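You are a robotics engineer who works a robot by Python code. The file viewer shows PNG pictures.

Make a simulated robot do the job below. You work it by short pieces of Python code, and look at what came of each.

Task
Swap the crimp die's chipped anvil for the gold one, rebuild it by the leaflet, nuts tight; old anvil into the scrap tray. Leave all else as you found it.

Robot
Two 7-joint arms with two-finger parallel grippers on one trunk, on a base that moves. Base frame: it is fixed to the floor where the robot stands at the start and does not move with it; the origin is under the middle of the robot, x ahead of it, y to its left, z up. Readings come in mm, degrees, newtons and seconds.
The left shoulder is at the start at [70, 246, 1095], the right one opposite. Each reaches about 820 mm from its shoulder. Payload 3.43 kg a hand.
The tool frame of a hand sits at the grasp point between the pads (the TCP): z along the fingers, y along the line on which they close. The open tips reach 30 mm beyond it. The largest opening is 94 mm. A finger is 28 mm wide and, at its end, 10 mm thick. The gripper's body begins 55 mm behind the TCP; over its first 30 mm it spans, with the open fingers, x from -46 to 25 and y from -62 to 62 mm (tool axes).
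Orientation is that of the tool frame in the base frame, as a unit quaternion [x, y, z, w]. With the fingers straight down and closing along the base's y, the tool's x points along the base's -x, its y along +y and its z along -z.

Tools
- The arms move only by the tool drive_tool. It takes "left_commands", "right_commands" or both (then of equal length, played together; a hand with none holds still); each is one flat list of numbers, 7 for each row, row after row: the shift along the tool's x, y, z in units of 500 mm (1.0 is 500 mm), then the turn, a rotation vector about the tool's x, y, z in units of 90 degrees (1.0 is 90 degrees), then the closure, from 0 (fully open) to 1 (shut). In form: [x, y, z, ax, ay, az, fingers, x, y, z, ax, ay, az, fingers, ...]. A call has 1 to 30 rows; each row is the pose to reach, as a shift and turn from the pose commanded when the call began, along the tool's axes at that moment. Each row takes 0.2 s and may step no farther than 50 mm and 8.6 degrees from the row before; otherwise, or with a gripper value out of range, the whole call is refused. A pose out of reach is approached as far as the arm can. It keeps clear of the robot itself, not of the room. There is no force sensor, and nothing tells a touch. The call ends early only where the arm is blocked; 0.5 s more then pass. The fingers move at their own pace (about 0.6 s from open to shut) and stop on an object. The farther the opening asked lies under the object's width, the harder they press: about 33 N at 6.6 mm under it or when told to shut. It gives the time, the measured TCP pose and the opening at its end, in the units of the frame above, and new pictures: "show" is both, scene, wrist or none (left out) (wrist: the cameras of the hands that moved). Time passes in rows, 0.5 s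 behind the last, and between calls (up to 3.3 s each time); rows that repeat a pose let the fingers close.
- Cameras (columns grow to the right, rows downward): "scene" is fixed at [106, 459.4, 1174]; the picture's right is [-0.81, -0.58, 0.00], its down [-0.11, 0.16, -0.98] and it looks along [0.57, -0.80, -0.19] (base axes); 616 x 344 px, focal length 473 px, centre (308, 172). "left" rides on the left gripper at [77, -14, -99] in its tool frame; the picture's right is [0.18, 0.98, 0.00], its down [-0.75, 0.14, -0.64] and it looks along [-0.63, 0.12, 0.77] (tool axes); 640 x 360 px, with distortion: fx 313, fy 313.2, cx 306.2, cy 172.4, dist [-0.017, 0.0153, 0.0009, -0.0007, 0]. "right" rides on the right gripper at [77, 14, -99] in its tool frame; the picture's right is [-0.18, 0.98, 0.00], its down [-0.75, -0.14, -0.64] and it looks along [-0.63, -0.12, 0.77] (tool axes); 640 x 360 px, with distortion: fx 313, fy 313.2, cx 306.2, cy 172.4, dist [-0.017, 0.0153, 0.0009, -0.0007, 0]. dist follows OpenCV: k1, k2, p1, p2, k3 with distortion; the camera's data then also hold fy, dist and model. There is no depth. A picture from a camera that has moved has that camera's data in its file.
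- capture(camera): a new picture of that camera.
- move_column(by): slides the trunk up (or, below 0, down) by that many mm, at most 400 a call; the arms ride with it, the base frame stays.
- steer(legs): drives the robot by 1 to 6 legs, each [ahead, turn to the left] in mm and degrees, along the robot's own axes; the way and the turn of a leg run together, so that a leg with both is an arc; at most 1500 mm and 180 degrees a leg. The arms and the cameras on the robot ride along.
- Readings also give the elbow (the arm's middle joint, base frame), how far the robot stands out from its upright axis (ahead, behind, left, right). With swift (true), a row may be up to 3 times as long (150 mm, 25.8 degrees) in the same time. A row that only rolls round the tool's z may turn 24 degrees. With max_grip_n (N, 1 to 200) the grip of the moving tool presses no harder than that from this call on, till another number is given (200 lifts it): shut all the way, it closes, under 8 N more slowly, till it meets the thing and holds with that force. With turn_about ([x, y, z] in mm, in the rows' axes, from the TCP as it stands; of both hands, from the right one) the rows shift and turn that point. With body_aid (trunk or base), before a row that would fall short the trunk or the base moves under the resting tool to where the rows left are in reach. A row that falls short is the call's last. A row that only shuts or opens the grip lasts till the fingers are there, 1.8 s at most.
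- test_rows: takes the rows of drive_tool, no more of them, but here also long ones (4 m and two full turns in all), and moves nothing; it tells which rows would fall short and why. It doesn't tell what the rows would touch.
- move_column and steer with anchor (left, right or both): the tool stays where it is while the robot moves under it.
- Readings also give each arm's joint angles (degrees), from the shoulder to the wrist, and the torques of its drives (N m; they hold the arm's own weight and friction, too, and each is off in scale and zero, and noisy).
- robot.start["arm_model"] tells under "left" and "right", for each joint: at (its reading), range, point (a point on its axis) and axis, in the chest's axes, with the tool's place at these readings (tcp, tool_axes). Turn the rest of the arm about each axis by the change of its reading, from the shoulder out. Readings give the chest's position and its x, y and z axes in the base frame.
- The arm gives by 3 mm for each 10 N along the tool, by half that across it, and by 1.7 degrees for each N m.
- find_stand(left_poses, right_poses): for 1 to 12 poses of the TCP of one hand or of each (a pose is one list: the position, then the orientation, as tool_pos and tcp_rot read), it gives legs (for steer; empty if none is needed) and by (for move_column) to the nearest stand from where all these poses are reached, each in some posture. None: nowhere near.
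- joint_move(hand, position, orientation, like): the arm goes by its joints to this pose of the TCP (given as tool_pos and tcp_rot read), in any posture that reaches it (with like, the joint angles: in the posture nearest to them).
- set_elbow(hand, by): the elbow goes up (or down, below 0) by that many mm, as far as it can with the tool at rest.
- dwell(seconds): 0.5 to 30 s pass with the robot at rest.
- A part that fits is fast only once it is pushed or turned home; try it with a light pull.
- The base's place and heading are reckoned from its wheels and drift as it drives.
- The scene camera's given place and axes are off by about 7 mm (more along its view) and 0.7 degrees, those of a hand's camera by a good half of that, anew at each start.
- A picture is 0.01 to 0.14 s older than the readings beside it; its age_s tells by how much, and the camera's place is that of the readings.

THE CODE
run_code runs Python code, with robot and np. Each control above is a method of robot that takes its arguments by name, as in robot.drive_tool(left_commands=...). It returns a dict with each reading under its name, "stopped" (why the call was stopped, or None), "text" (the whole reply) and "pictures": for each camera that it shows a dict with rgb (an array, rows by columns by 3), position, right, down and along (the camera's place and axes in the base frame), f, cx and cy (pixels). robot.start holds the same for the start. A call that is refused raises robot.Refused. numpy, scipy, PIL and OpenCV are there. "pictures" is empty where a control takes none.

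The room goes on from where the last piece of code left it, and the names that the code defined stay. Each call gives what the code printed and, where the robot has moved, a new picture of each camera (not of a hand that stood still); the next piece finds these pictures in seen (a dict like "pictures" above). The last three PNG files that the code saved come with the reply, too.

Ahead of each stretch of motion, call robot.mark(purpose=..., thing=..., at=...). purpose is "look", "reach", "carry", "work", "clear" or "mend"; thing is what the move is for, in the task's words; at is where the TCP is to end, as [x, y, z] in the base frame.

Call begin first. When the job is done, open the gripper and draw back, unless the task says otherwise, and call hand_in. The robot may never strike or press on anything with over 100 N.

Request:
begin()

```text
The code runs in /workdir/runs/start0.
t: 0.0
left_tool_pos: [601.3, 79.4, 1103.1]
left_tcp_rot: [0.0, 1.0, 0.0, 0.0]
left_width: 94.2
left_joint angles: [135.3, -4.2, 28.7, 50.7, 16.4, -105.6, 58.0]
left_joint torques: [18.24, 3.55, 2.32, -6.96, 0.04, 0.24, -0.01]
left_elbow: [292.8, 210.6, 1282.1]
right_tool_pos: [427.4, -339.4, 1109.9]
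right_tcp_rot: [0.0, 1.0, 0.001, 0.0]
right_width: 93.9
right_joint angles: [140.5, 69.3, 66.0, 106.3, 60.7, 138.0, 164.5]
right_joint torques: [7.29, -8.73, 10.37, -3.55, -0.05, 0.01, 0.08]
right_elbow: [160.4, -505.6, 1186.2]
trunk travel left (down, up): [-675.0, 165.0]
robot x, y, heading: [-0.4, -3.4, 0.1]
stands out: [659.0, 272.0, 309.0, 580.0]
chest position: [0.2, -0.2, 1095.0]
chest axes: [[1.0, 0.0, -0.0001], [0.0, 1.0, 0.0002], [0.0001, -0.0002, 1.0]]
at 0 s; pictures: scene, right, left
```

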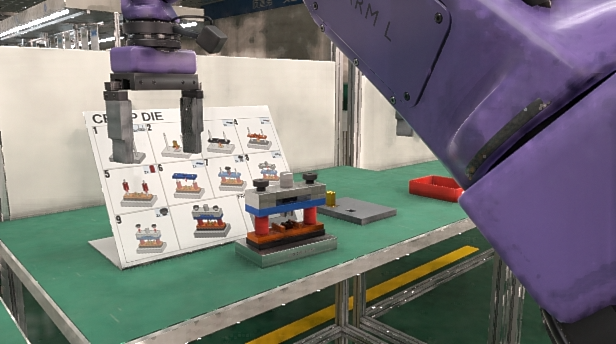

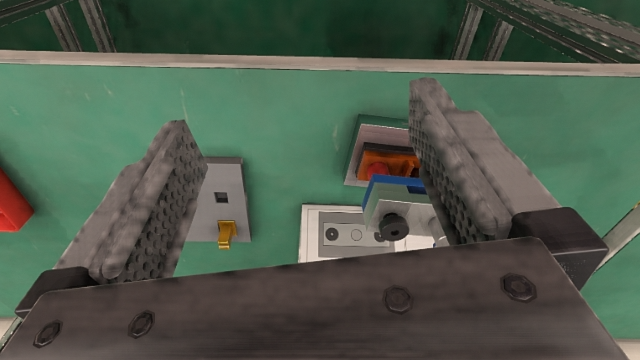

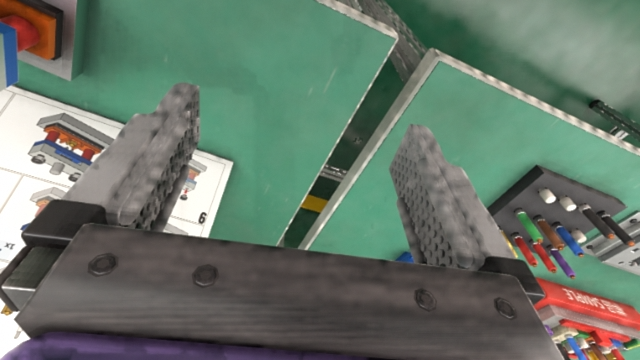

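```python
from PIL import Image
import cv2, json
print(robot.start.keys())
for k,v in robot.start['pictures'].items():
    print(k,{a:b for a,b in v.items() if a!='rgb'})
print(robot.start['arm_model'])
print(robot.start['text'])
def up(p,name,box=None,s=3):
    im=Image.fromarray(p['rgb'] if isinstance(p,dict) else p)
    if box: im=im.crop(box)
    im=im.resize((int(im.width*s),int(im.height*s)),Image.BICUBIC)
    im.save(name)
P0=robot.start['pictures']
up(P0['scene'],'a.png',(70,90,350,290),5)
up(P0['scene'],'b.png',(220,140,480,290),5)
up(P0['right'],'c.png',(160,90,480,280),4)
```

```text
dict_keys(['stopped', 'text', 't', 'left_tool_pos', 'left_tcp_rot', 'left_width', 'left_joint angles', 'left_joint torques', 'left_elbow', 'right_tool_pos', 'right_tcp_rot', 'right_width', 'right_joint angles', 'right_joint torques', 'right_elbow', 'trunk travel left (down, up)', 'robot x, y, heading', 'stands out', 'chest position', 'chest axes', 'pictures', 'arm_model'])
scene {'position': array([ 106. ,  459.4, 1174. ]), 'right': array([-0.8137, -0.5813,  0.    ]), 'down': array([-0.113 ,  0.1582, -0.9809]), 'along': array([ 0.5702, -0.7982, -0.1944]), 'f': 472.6, 'cx': 308.0, 'cy': 172.0, 'age_s': 0.111}
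right {'position': array([ 352. , -325.6, 1209.6]), 'right': array([1.837e-01, 9.830e-01, 9.000e-04]), 'down': array([ 0.7539, -0.1416,  0.6415]), 'along': array([ 0.6307, -0.1172, -0.7671]), 'f': 313.0, 'cx': 306.2, 'cy': 172.4, 'fy': 313.2, 'dist': array([-0.017 ,  0.0153,  0.0009, -0.0007,  0.    ]), 'model': 'radial', 'age_s': 0.051}
left {'position': array([ 521. ,   63.8, 1201.2]), 'right': array([-1.839e-01,  9.829e-01, -6.000e-04]), 'down': array([0.7531, 0.1413, 0.6426]), 'along': array([ 0.6317,  0.1178, -0.7662]), 'f': 313.0, 'cx': 306.2, 'cy': 172.4, 'fy': 313.2, 'dist': array([-0.017 ,  0.0153,  0.0009, -0.0007,  0.    ]), 'model': 'radial', 'age_s': 0.049}
{'left': {'at': [135.33, -4.17, 28.69, 50.74, 16.36, -105.6, 58.04], 'range': [[-66.0, 170.0], [-23.0, 147.0], [-147.0, 147.0], [2.0, 144.0], [-164.0, 164.0], [-164.0, 164.0], [-172.0, 172.0]], 'point': [[69.8, 177.2, 0.1], [69.8, 246.5, 0.0], [130.7, 240.1, 61.7], [290.6, 211.2, 186.4], [392.6, 173.9, 209.6], [599.1, 79.2, 198.8], [599.1, 79.2, 143.8]], 'axis': [[0.0, -1.0, 0.0002], [-0.7112, 0.0001, 0.703], [-0.7011, 0.0726, -0.7094], [0.3863, 0.8749, -0.2922], [-0.9078, 0.4167, 0.0478], [-0.7351, -0.4583, 0.4997], [-0.0008, 0.0002, 1.0]], 'slides': [False, False, False, False, False, False, False], 'tcp': [599.2, 79.1, 8.8], 'tool_axes': [[-1.0, 0.0, -0.0008], [0.0, 1.0, -0.0002], [0.0008, -0.0002, -1.0]]}, 'right': {'at': [140.51, 69.28, 65.96, 106.3, 60.68, 138.02, 164.51], 'range': [[-66.0, 170.0], [-23.0, 147.0], [-147.0, 147.0], [2.0, 144.0], [-164.0, 164.0], [-164.0, 164.0], [-172.0, 172.0]], 'point': [[69.8, -176.9, 0.1], [69.8, -246.1, 0.1], [89.4, -327.3, 23.9], [160.4, -507.3, 91.1], [255.3, -469.9, 135.1], [428.1, -339.7, 205.1], [428.1, -339.7, 150.1]], 'axis': [[0.0, -1.0, 0.0002], [0.7719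, -0.0001, -0.6358], [0.225, -0.9353, 0.2733], [-0.4627, 0.1443, 0.8747], [0.7599, 0.5728, 0.3075], [0.2315, 0.8346, -0.4999], [0.0002, 0.0002, -1.0]], 'slides': [False, False, False, False, False, False, False], 'tcp': [428.1, -339.6, 15.1], 'tool_axes': [[-1.0, 0.0001, -0.0002], [0.0001, 1.0, 0.0002], [0.0002, 0.0002, -1.0]]}}
t: 0.0
left_tool_pos: [601.3, 79.4, 1103.1]
left_tcp_rot: [0.0, 1.0, 0.0, 0.0]
left_width: 94.2
left_joint angles: [135.3, -4.2, 28.7, 50.7, 16.4, -105.6, 58.0]
left_joint torques: [18.24, 3.55, 2.32, -6.96, 0.04, 0.24, -0.01]
left_elbow: [292.8, 210.6, 1282.1]
right_tool_pos: [427.4, -339.4, 1109.9]
right_tcp_rot: [0.0, 1.0, 0.001, 0.0]
right_width: 93.9
right_joint angles: [140.5, 69.3, 66.0, 106.3, 60.7, 138.0, 164.5]
right_joint torques: [7.29, -8.73, 10.37, -3.55, -0.05, 0.01, 0.08]
right_elbow: [160.4, -505.6, 1186.2]
trunk travel left (down, up): [-675.0, 165.0]
robot x, y, heading: [-0.4, -3.4, 0.1]
stands out: [659.0, 272.0, 309.0, 580.0]
chest position: [0.2, -0.2, 1095.0]
chest axes: [[1.0, 0.0, -0.0001], [0.0, 1.0, 0.0002], [0.0001, -0.0002, 1.0]]
at 0 s; pictures: a.png, b.png, c.png
```

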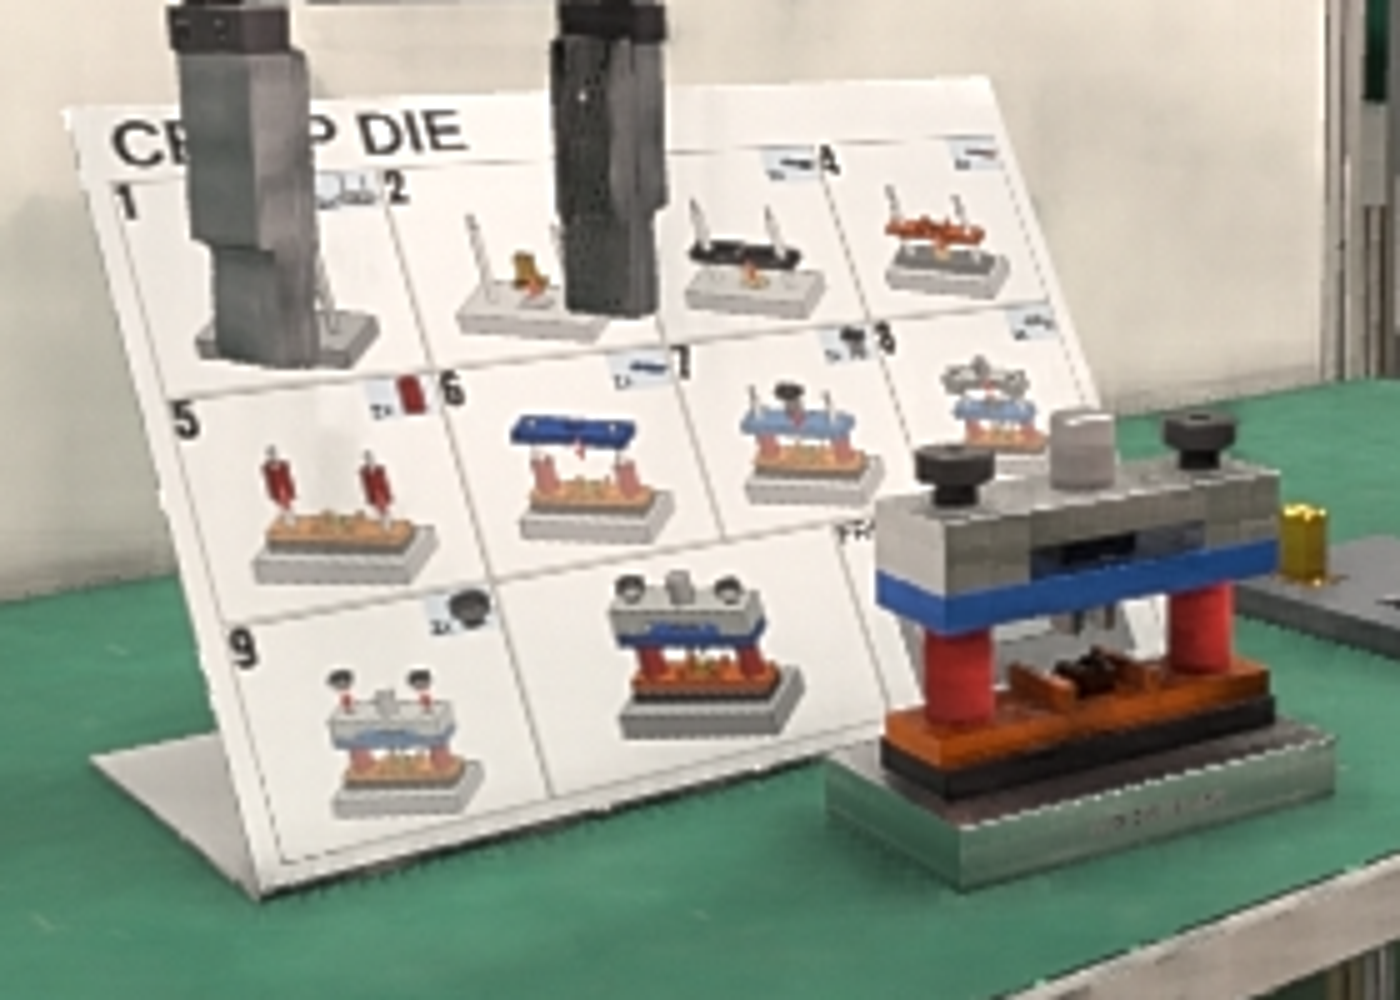

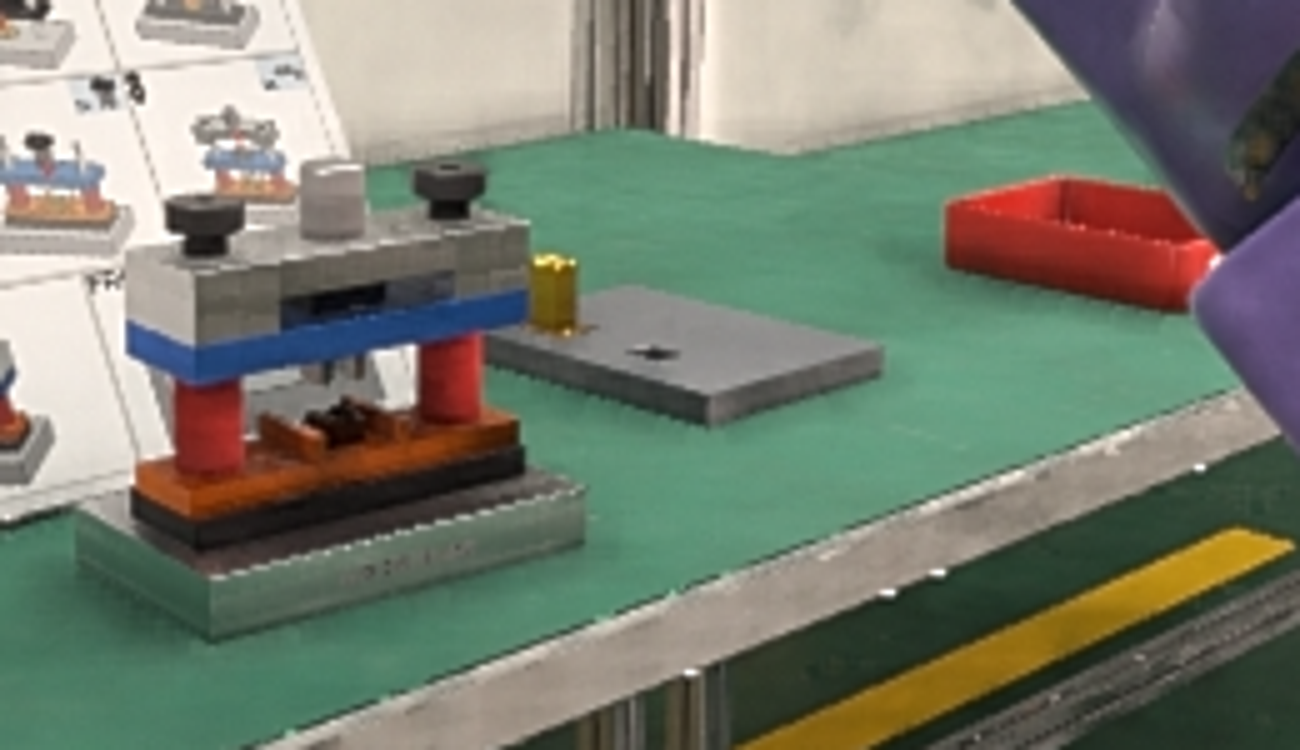

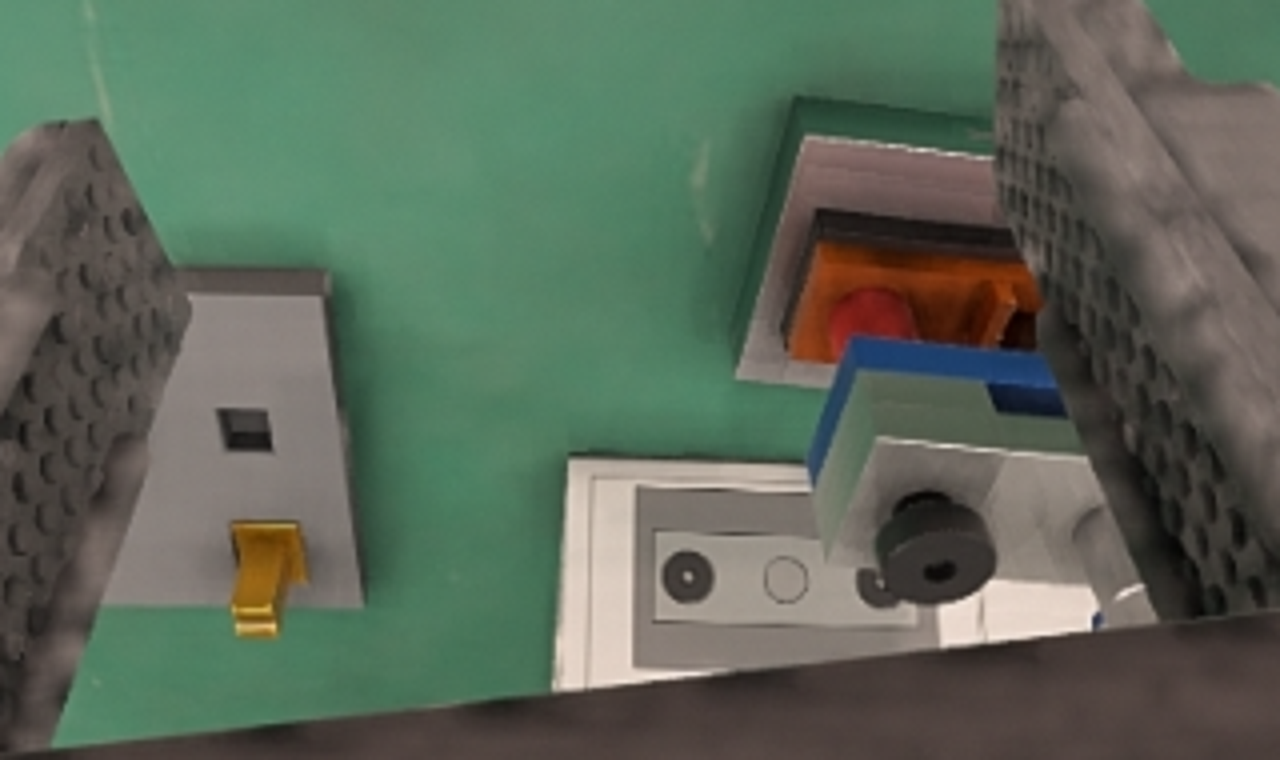

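```python
from scipy.spatial.transform import Rotation as Rot
from scipy.optimize import least_squares
np.set_printoptions(precision=2,suppress=True,linewidth=160)
def Kof(p):
    return np.array([[p['f'],0,p['cx']],[0,p.get('fy',p['f']),p['cy']],[0,0,1.]])
def Rof(p):
    M=np.array([p['right'],p['down'],p['along']],float).T
    U,S,V=np.linalg.svd(M); return U@V
def ray(p,u,v):
    if 'dist' in p:
        x,y=cv2.undistortPoints(np.array([[[u,v]]],float),Kof(p),np.array(p['dist']))[0,0]
    else: x,y=(u-p['cx'])/p['f'],(v-p['cy'])/p['f']
    d=Rof(p)@np.array([x,y,1.]); return np.array(p['position'],float),d/np.linalg.norm(d)
def proj(p,X):
    X=np.atleast_2d(np.array(X,float)); c=(X-p['position'])@Rof(p)
    d=np.array(p['dist']) if 'dist' in p else np.zeros(5)
    uv,_=cv2.projectPoints(c.reshape(-1,1,3),np.zeros(3),np.zeros(3),Kof(p),d)
    return uv.reshape(-1,2)
def onz(p,u,v,z):
    o,d=ray(p,u,v); return o+d*(z-o[2])/d[2]
def tri(*obs):
    A=np.zeros((3,3));b=np.zeros(3);rs=[]
    for p,u,v in obs:
        o,d=ray(p,u,v); M=np.eye(3)-np.outer(d,d); A+=M;b+=M@o; rs.append((o,M))
    X=np.linalg.solve(A,b)
    return X,np.array([np.linalg.norm(M@(X-o)) for o,M in rs])
S=P0['scene'];Rr=P0['right'];L=P0['left']
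def sb(x,y): return (S,220+x/5-.5,140+y/5-.5)
def sa(x,y): return (S,70+x/5-.5,90+y/5-.5)
def rc(x,y): return (Rr,160+x/4-.5,90+y/4-.5)
print('nutR top',tri(sb(451,168),rc(940,568)))
print('gold top',tri(sb(554,262),rc(257,622)))
print('socket',tri(sb(654,352),rc(246,430)))
print('block corner top',tri(sb(710,394),rc(326,294)))
print('block corner bot',tri(sb(710,425),rc(330,269)))
print('base corner top',tri(sb(585,487),rc(806,137)))
print('base corner bot',tri(sb(585,543),rc(796,97)))
print('top corner',tri(sb(530,223),rc(877,438)))
print('blue corner bot',tri(sb(530,322),rc(853,338)))
up(L,'a.png',(0,0,320,360),3)
up(Rr,'b.png',None,2)
```

```text
nutR top (array([ 630.31, -280.4 ,  991.99]), array([0.13, 0.13]))
gold top (array([ 748.55, -539.6 ,  886.19]), array([0.45, 0.45]))
socket (array([ 675.56, -523.17,  852.04]), array([3.49, 3.49]))
block corner top (array([ 613.18, -468.54,  854.9 ]), array([3.62, 3.62]))
block corner bot (array([ 613.2 , -469.45,  839.74]), array([3.69, 3.69]))
base corner top (array([ 571.78, -293.88,  867.  ]), array([3.63, 3.63]))
base corner bot (array([ 570.87, -293.78,  843.91]), array([4.1, 4.1]))
top corner (array([ 600.19, -292.16,  971.11]), array([0.95, 0.95]))
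blue corner bot (array([ 599.27, -291.86,  931.23]), array([1.32, 1.32]))
at 0 s; pictures: a.png, b.png
```

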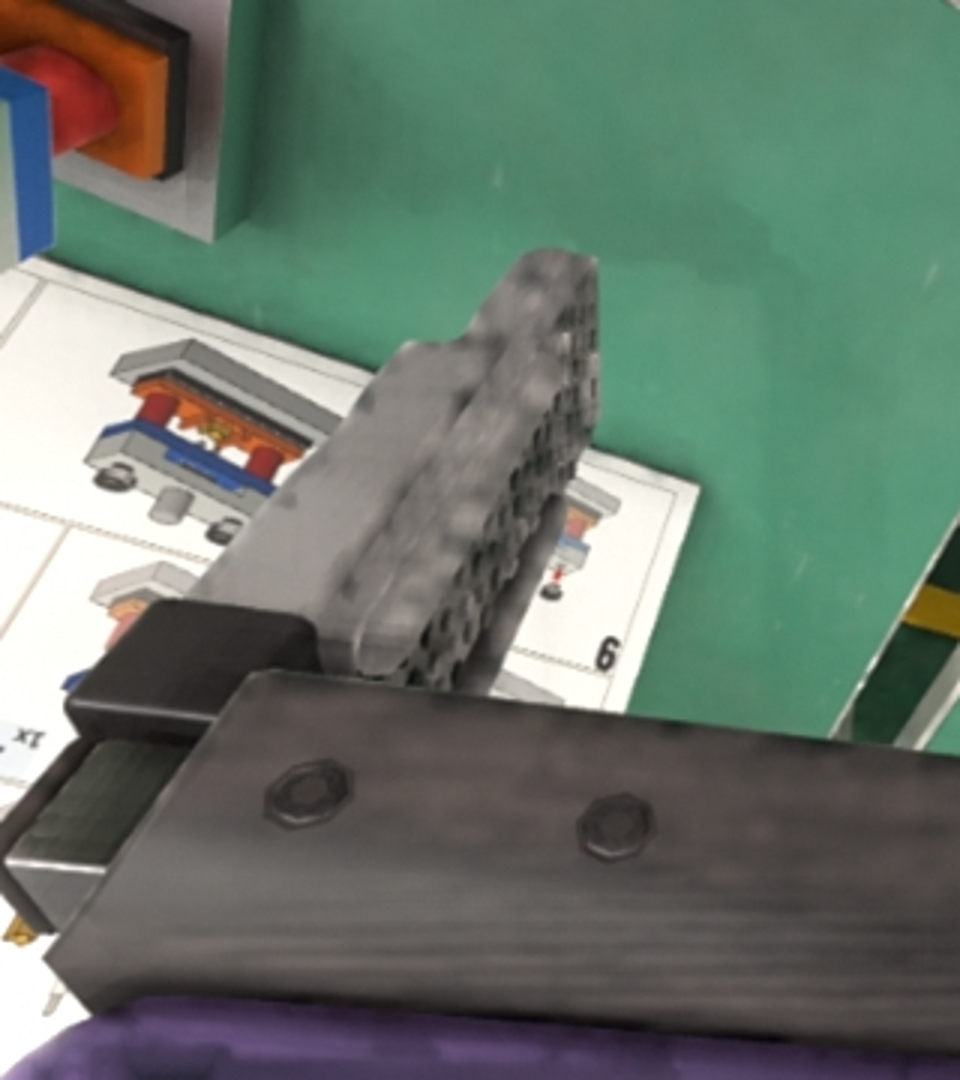

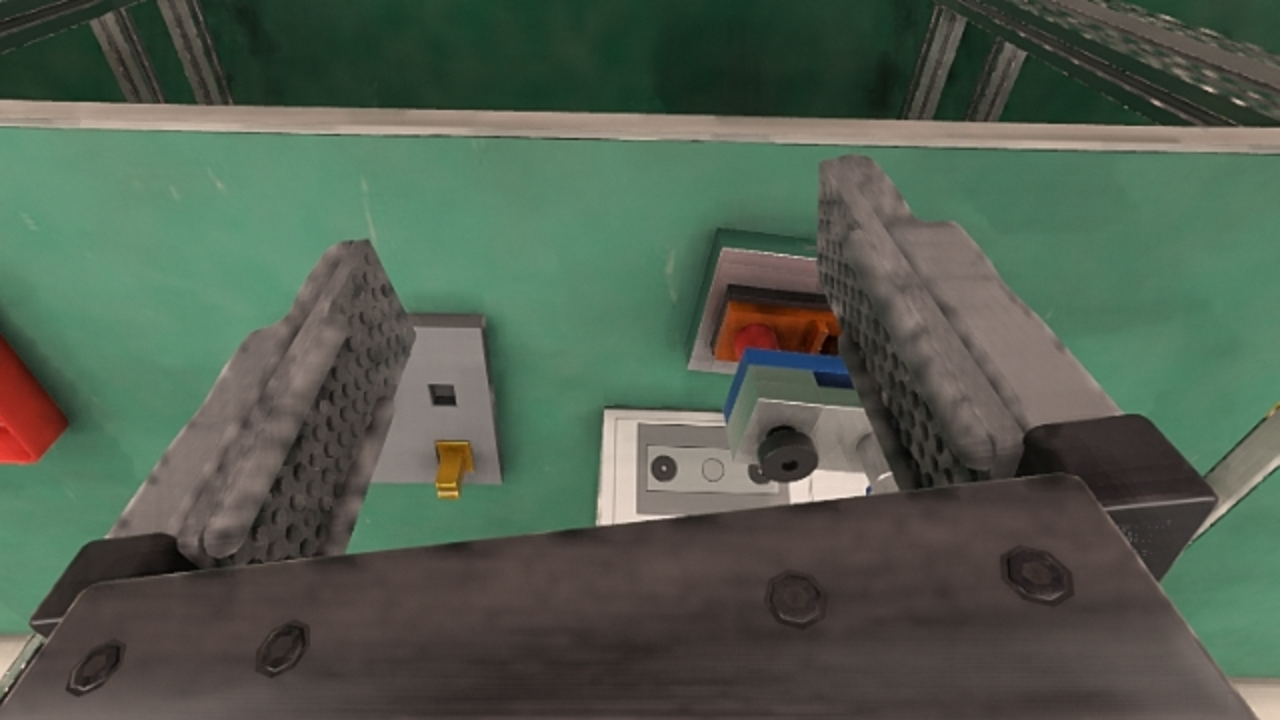

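```python
def topview(p,z,xr,yr,s=1.0):
    # image up=+x, left=+y
    xs=np.arange(xr[1],xr[0],-1/s); ys=np.arange(yr[1],yr[0],-1/s)
    X,Y=np.meshgrid(xs,ys,indexing='ij')
    Pn=np.stack([X,Y,np.full_like(X,z)],-1).reshape(-1,3)
    c=(Pn-p['position'])@Rof(p)
    x=c[:,0]/c[:,2];y=c[:,1]/c[:,2]
    if 'dist' in p:
        k1,k2,p1,p2,k3=p['dist'];r2=x*x+y*y;f=1+k1*r2+k2*r2*r2
        x,y=x*f+2*p1*x*y+p2*(r2+2*x*x),y*f+p1*(r2+2*y*y)+2*p2*x*y
    u=x*p['f']+p['cx'];v=y*p.get('fy',p['f'])+p['cy']
    u[c[:,2]<=0]=-10
    return cv2.remap(p['rgb'],u.reshape(X.shape).astype(np.float32),v.reshape(X.shape).astype(np.float32),cv2.INTER_CUBIC)
def grid(im,xr,yr,s,step=100):
    im=im.copy()
    for x in range(int(np.ceil(xr[0]/step))*step,int(xr[1]),step):
        r=int(round((xr[1]-x)*s));cv2.line(im,(0,r),(im.shape[1],r),(255,255,0),1);cv2.putText(im,str(x),(2,r-2),0,.45,(255,255,255),1)
    for y in range(int(np.ceil(yr[0]/step))*step,int(yr[1]),step):
        c=int(round((yr[1]-y)*s));cv2.line(im,(c,0),(c,im.shape[0]),(255,255,0),1);cv2.putText(im,str(y),(c+2,12),0,.45,(255,255,255),1)
    return im
xr=(300,1150);yr=(-1150,350)
for n,p in zip('abc',(S,Rr,L)):
    Image.fromarray(grid(topview(p,842,xr,yr,.9),xr,yr,.9)).save(n+'.png')
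```

```text
at 0 s; pictures: a.png, b.png, c.png
```

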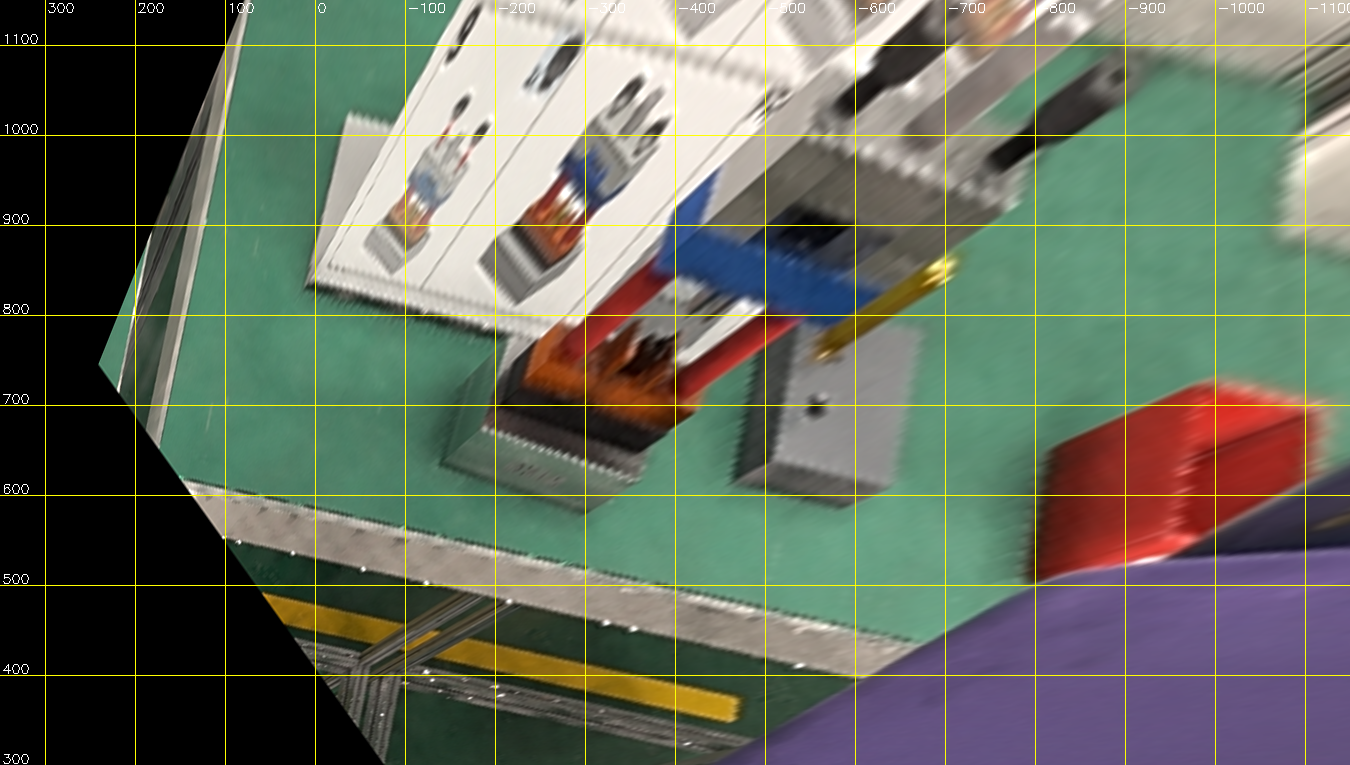

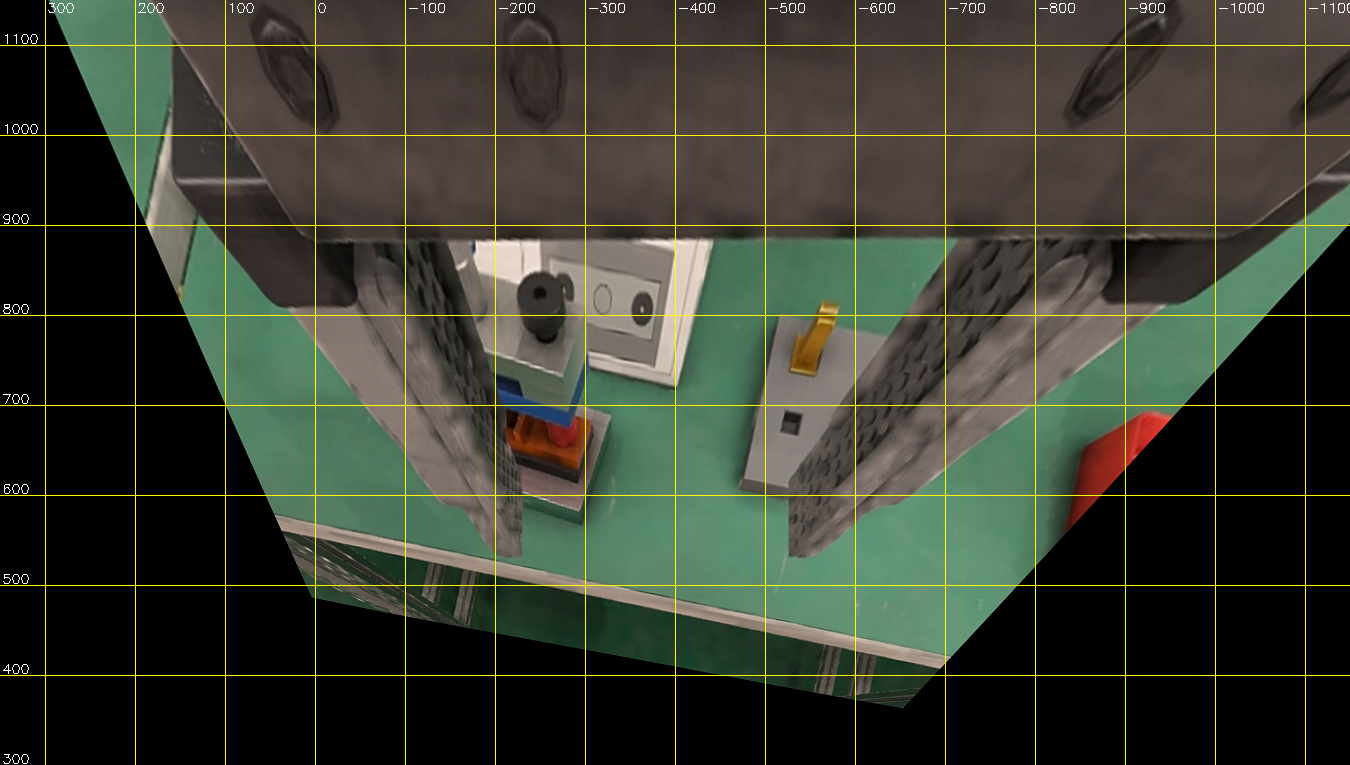

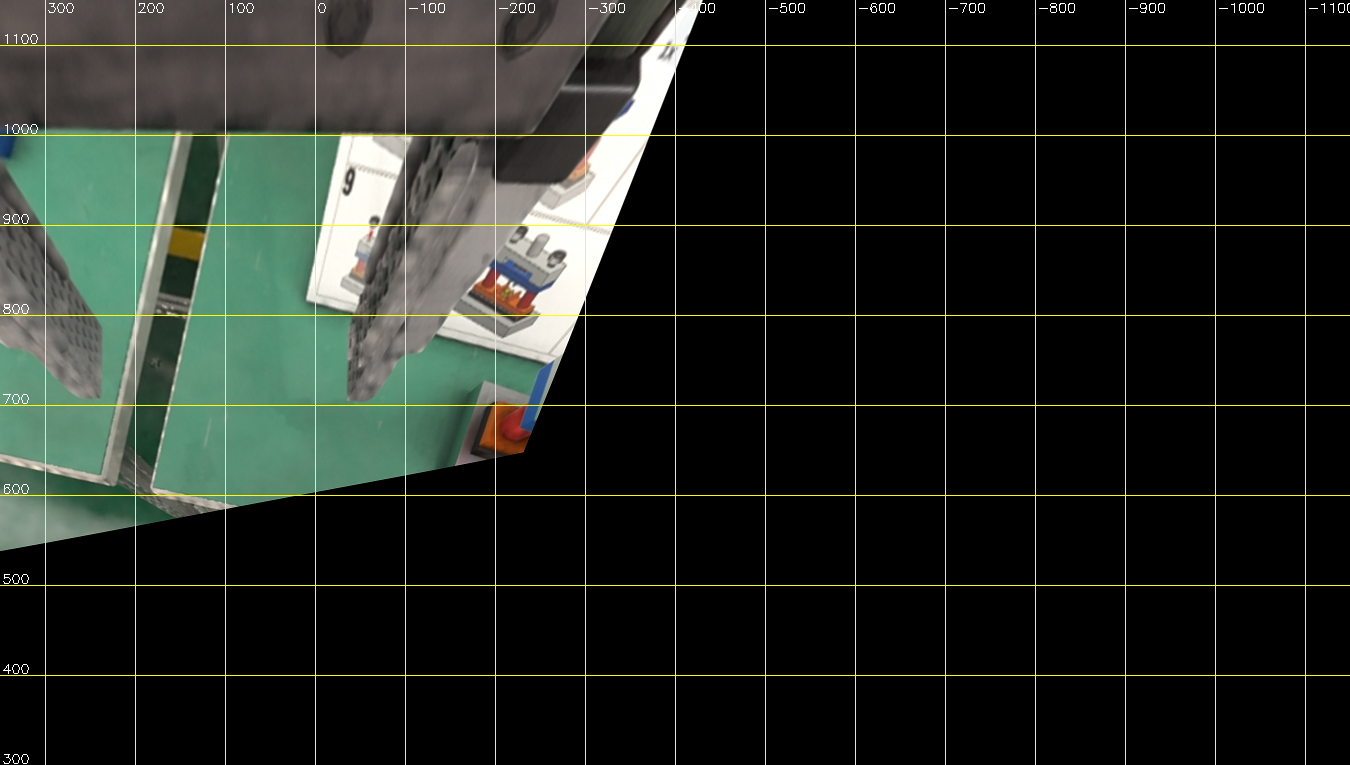

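```python
th=np.radians(-13); NA=np.array([np.cos(th),np.sin(th),0]); NB=np.array([-np.sin(th),np.cos(th),0])
def ab(X): X=np.array(X); return np.array([X@NA,X@NB,X[2]])
def xy(a,b,z=0): return a*NA+b*NB+np.array([0,0,z])
def onplane(p,u,v,n,c):
    o,d=ray(p,u,v); return o+d*(c-o@n)/(d@n)
bl=onz(*sa(262,897),842);print('leaflet bl',ab(bl))
print('leaflet tl',ab(onplane(*sa(68,107),NB,ab(bl)[1])))
print('leaflet br',ab(onz(*rc(570,455),842)))
print('leaflet tr',ab(onplane(*sa(988,75),NB,-228)))
print('nutL',onz(*sb(205,203),992),'nutR',onz(*sb(451,168),992))
for n,q in dict(FL=(196,272),FR=(530,223),BL=(128,250)).items(): print(n,onz(*sb(*q),971))
for n,q in dict(FL=(212,640),FR=(585,543),BL=(76,562)).items(): print(n,onz(*sb(*q),843))
for n,q in dict(a=(946,266),b=(1190,312)).items(): print('tray',ab(onz(*sb(*q),842)))
for n,q in dict(a=(946,206),b=(1060,176),c=(1190,248)).items(): print('tray top',ab(onz(*sb(*q),880)))
up(S,'a.png',(80,0,260,170),6)
up(S,'b.png',(225,160,345,275),9)
```

```text
leaflet bl [810.76 196.19 842.  ]
leaflet tl [ 950.9   196.19 1113.88]
leaflet br [ 790.62 -228.97  842.  ]
leaflet tr [ 943.32 -228.   1111.01]
nutL [ 666.12 -175.68  992.  ] nutR [ 630.66 -280.76  992.  ]
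FL [ 655.98 -158.59  971.  ]
FR [ 602.74 -294.86  971.  ]
BL [ 699.27 -169.63  971.  ]
FL [ 634.37 -138.75  843.  ]
FR [ 578.44 -299.39  843.  ]
BL [ 728.31 -166.57  843.  ]
tray [ 821.89 -652.34  842.  ]
tray [ 668.52 -665.6   842.  ]
tray top [ 818.26 -644.9   880.  ]
tray top [ 824.98 -769.96  880.  ]
tray top [ 665.46 -656.27  880.  ]
at 0 s; pictures: a.png, b.png
```

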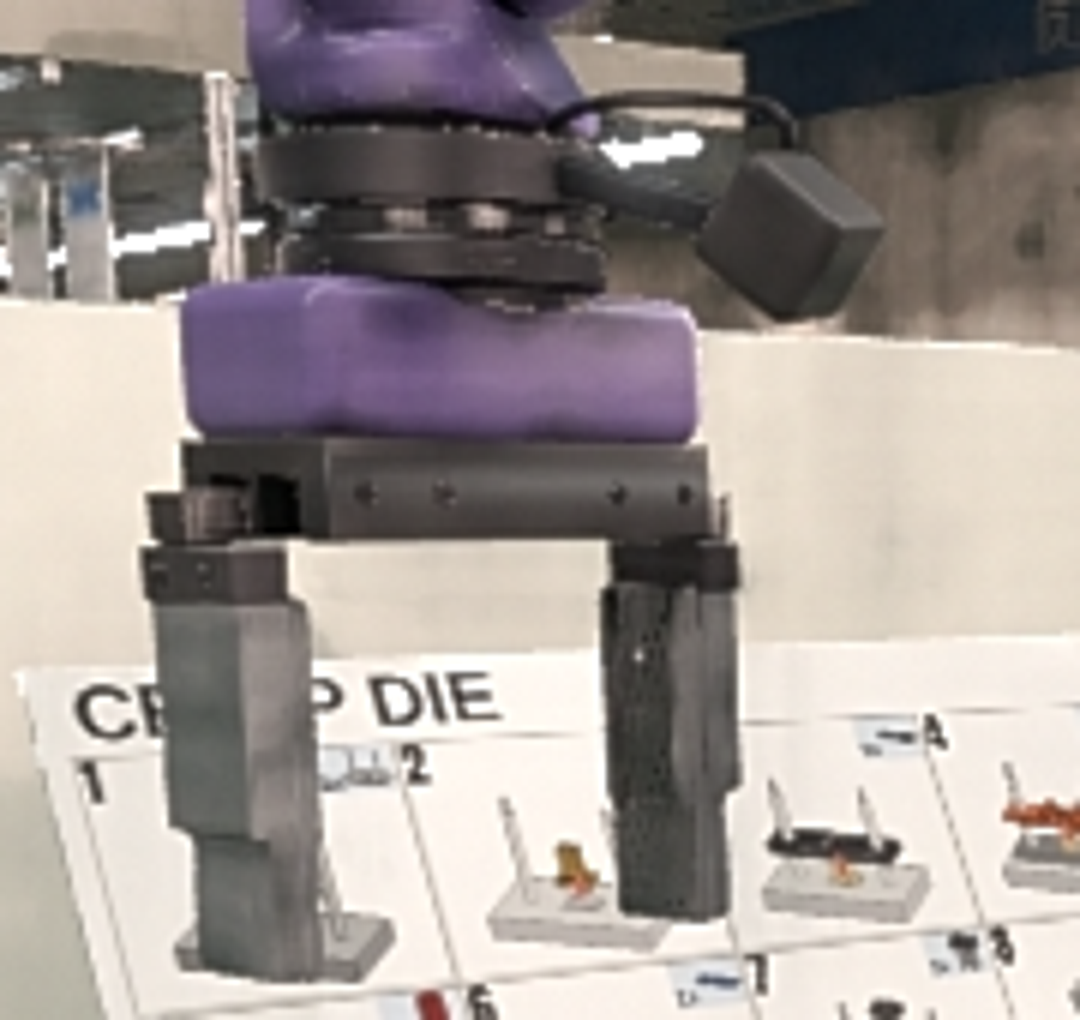

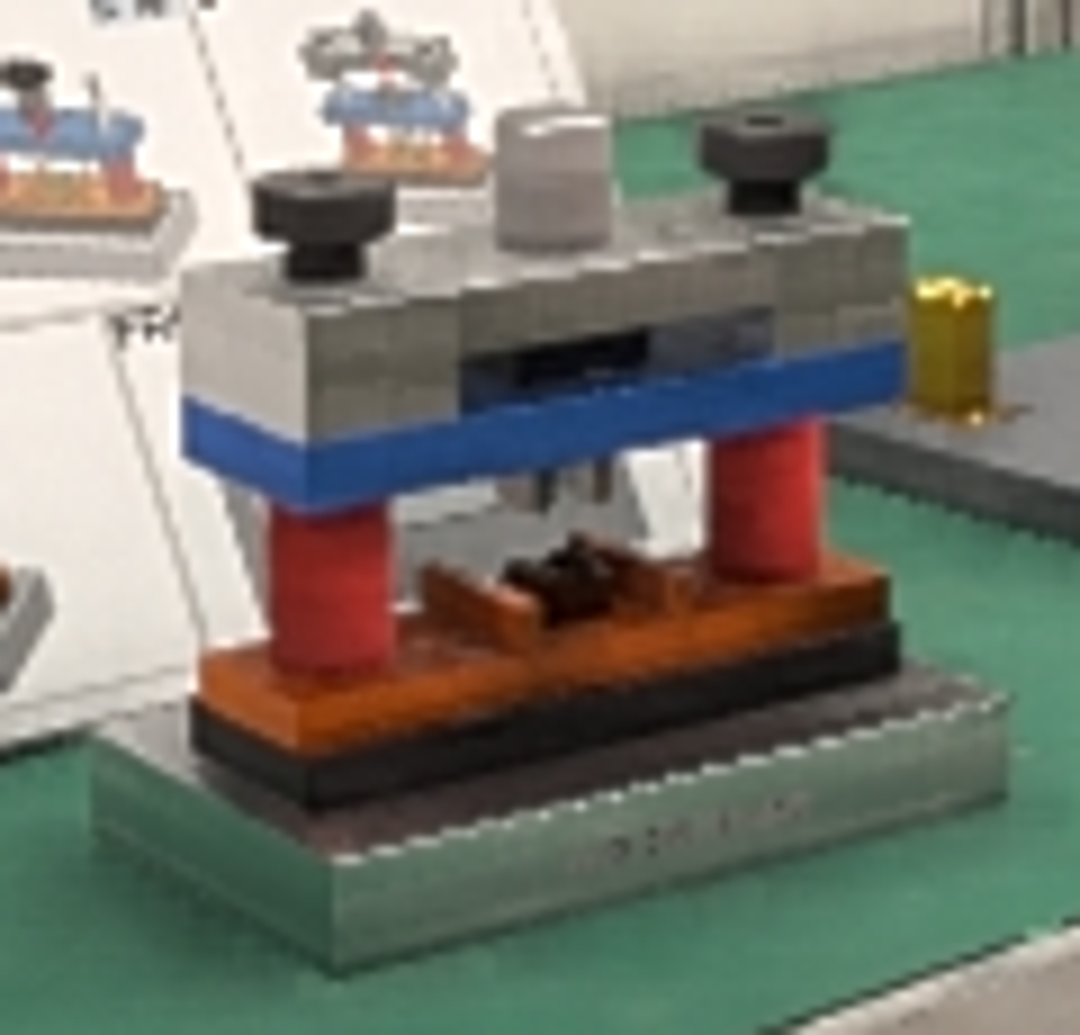

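```python
AM=robot.start['arm_model']
def fk(hand,q):
    m=AM[hand]; R=np.eye(3); t=np.zeros(3); pts=[]
    for i in range(7):
        ax=np.array(m['axis'][i]);ax/=np.linalg.norm(ax);p=np.array(m['point'][i])
        pts.append(R@p+t)
        Ri=Rot.from_rotvec(ax*np.radians(q[i]-m['at'][i])).as_matrix()
        t=t+R@(p-Ri@p); R=R@Ri
    return R@np.array(m['tcp'])+t, R@np.array(m['tool_axes']).T, np.array(pts)
def Rdown(yaw):  # yaw 0: tool x along -x (camera toward robot)
    return Rot.from_euler('z',yaw,degrees=True).as_matrix()@np.diag([-1.,1,-1])
def ik(hand,p,R,q0):
    rg=np.array(AM[hand]['range'])
    def f(q):
        a,b,_=fk(hand,q); return np.r_[a-p,200*Rot.from_matrix(b@R.T).as_rotvec(),0.01*(q-q0)]
    r=least_squares(f,np.clip(q0,rg[:,0]+1,rg[:,1]-1),bounds=(rg[:,0],rg[:,1]))
    return r.x,np.linalg.norm(r.fun[:6])
q=np.array(AM['right']['at']);q2=q.copy();q2[3]=2
print('max wrist',np.linalg.norm(fk('right',q2)[2][5]-fk('right',q2)[2][1]))
T={'nutL':(xy(688,-22,1010),71),'nutLhi':(xy(688,-22,1070),71),'die':(xy(682,-78,895),71),'gold':(xy(842,-360,900),77),'gold2':(xy(842,-360,1050),77),'tray':(xy(745,-715,930),30),'park':(xy(620,-300,875),71),'park2':(xy(620,-540,875),71)}
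for (a,b,h) in [(240,-170,-13),(250,-130,-13),(250,-130,-5)]:
    print(a,b,h); Rb=Rot.from_euler('z',h,degrees=True).as_matrix(); c=xy(a,b,1095)
    for n,(p,yw) in T.items():
        qq,e=ik('right',Rb.T@(p-c),Rb.T@Rdown(yw),q)
        print('  ',n,qq.round(0),round(e,1))
```

```text
max wrist 624.9473750380114
240 -170 -13
   nutL [109. -10.  86.  66.  74. 111. 135.] 0.0
   nutLhi [116. -12.  87.  60.  76. 118. 129.] 0.0
   die [ 97.   3.  81.  84.  67.  99. 146.] 0.0
   gold [101.  32.  73.  74.  72.  98.  99.] 0.0
   gold2 [115.  29.  73.  67.  73. 116.  87.] 0.0
   tray [120.  73.  56.  76.  66. 105. 104.] 0.0
   park [104.  48.  70. 127.  65.  92. 146.] 0.0
   park2 [124.  92.  51. 127.  53. 105.  98.] 0.0
250 -130 -13
   nutL [109.  -0.  86.  79.  74. 110. 139.] 0.0
   nutLhi [116.  -2.  88.  73.  77. 116. 133.] 0.0
   die [ 98.  11.  81.  94.  67.  98. 148.] 0.0
   gold [102.  39.  71.  78.  72.  97.  97.] 0.0
   gold2 [117.  35.  71.  71.  73. 116.  85.] 0.0
   tray [120.  74.  55.  71.  66. 106.  97.] 0.0
   park [108.  57.  66. 132.  64.  92. 142.] 0.0
   park2 [121.  99.  56. 125.  49. 109.  88.] 0.0
250 -130 -5
   nutL [110.  11.  86.  88.  74. 110. 145.] 0.0
   nutLhi [116.  10.  87.  83.  77. 116. 139.] 0.0
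   die [ 99.  22.  80. 103.  67.  98. 154.] 0.0
   gold [107.  53.  66.  89.  72.  96. 101.] 0.0
   gold2 [123.  49.  66.  82.  71. 117.  88.] 0.0
   tray [129.  92.  56.  77.  49. 116.  92.] 0.0
   park [115.  70.  58. 139.  61.  94. 143.] 0.0
   park2 [110. 115.  69. 130.  44. 114.  82.] 0.0
at 0 s; pictures: none, as the robot has not moved
```

```python
robot.mark(purpose="reach",thing="crimp die",at=[530,-603,1110])
r=robot.steer(legs=[[0,-43],[260,0],[0,30]])
print(r['text'])
```

```text
t: 5.7
left_tool_pos: [789.5, -236.8, 1103.8]
left_tcp_rot: [0.117, 0.993, 0.0, 0.0]
left_width: 94.2
left_joint angles: [135.4, -4.2, 28.6, 50.9, 16.4, -105.5, 58.0]
left_joint torques: [18.72, 3.97, 2.42, -6.78, 0.03, 0.26, 0.0]
left_elbow: [520.4, -37.9, 1282.1]
right_tool_pos: [526.3, -603.8, 1109.8]
right_tcp_rot: [0.118, 0.993, 0.0, 0.0]
right_width: 93.9
right_joint angles: [140.6, 69.3, 66.0, 106.4, 60.7, 138.0, 164.6]
right_joint torques: [7.51, -9.25, 10.94, -3.23, -0.08, 0.05, 0.05]
right_elbow: [228.2, -707.7, 1187.2]
trunk travel left (down, up): [-675.0, 165.0]
robot x, y, heading: [189.8, -175.0, -13.3]
stands out: [659.0, 272.0, 309.0, 579.0]
chest position: [189.3, -175.5, 1094.6]
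chest axes: [[0.9723, -0.2335, -0.0002], [0.2335, 0.9723, -0.0003], [0.0003, 0.0002, 1.0]]
at 6 s; pictures: scene, right, left
```

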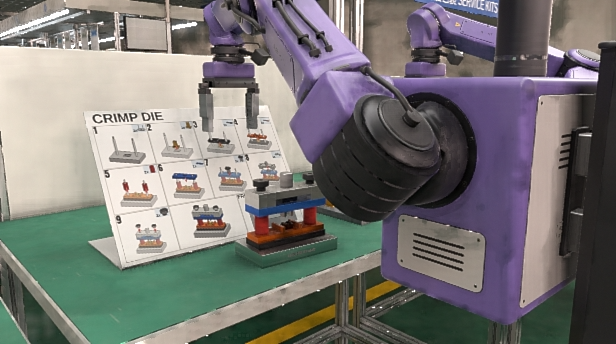

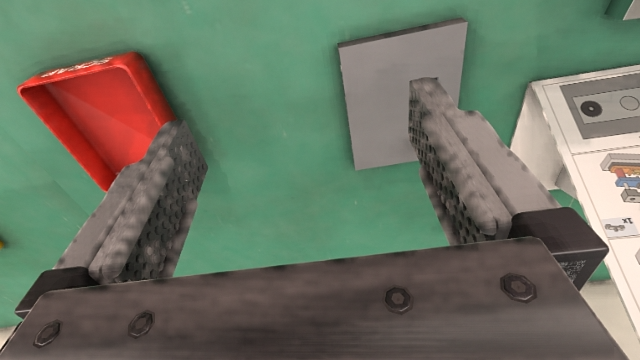

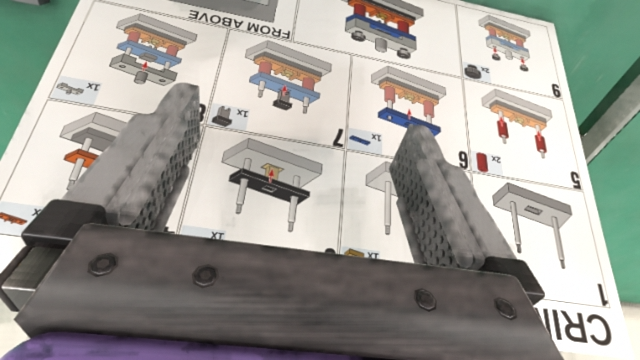

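```python
P1=dict(seen)
def avg(cam,n=4):
    ps=[robot.capture(camera=cam)['pictures'][cam] for i in range(n)]
    p=dict(ps[-1]); p['rgb']=np.mean([x['rgb'].astype(float) for x in ps],0).round().astype(np.uint8); return p
L1=avg('left');S1=avg('scene');R1=avg('right')
im=Image.fromarray(L1['rgb']).rotate(180)
up(np.array(im),'a.png',(0,90,330,360),4)
up(np.array(im),'b.png',(310,90,640,360),4)
up(S1,'c.png',(80,100,300,275),6)
```

```text
at 6 s; pictures: a.png, b.png, c.png
```

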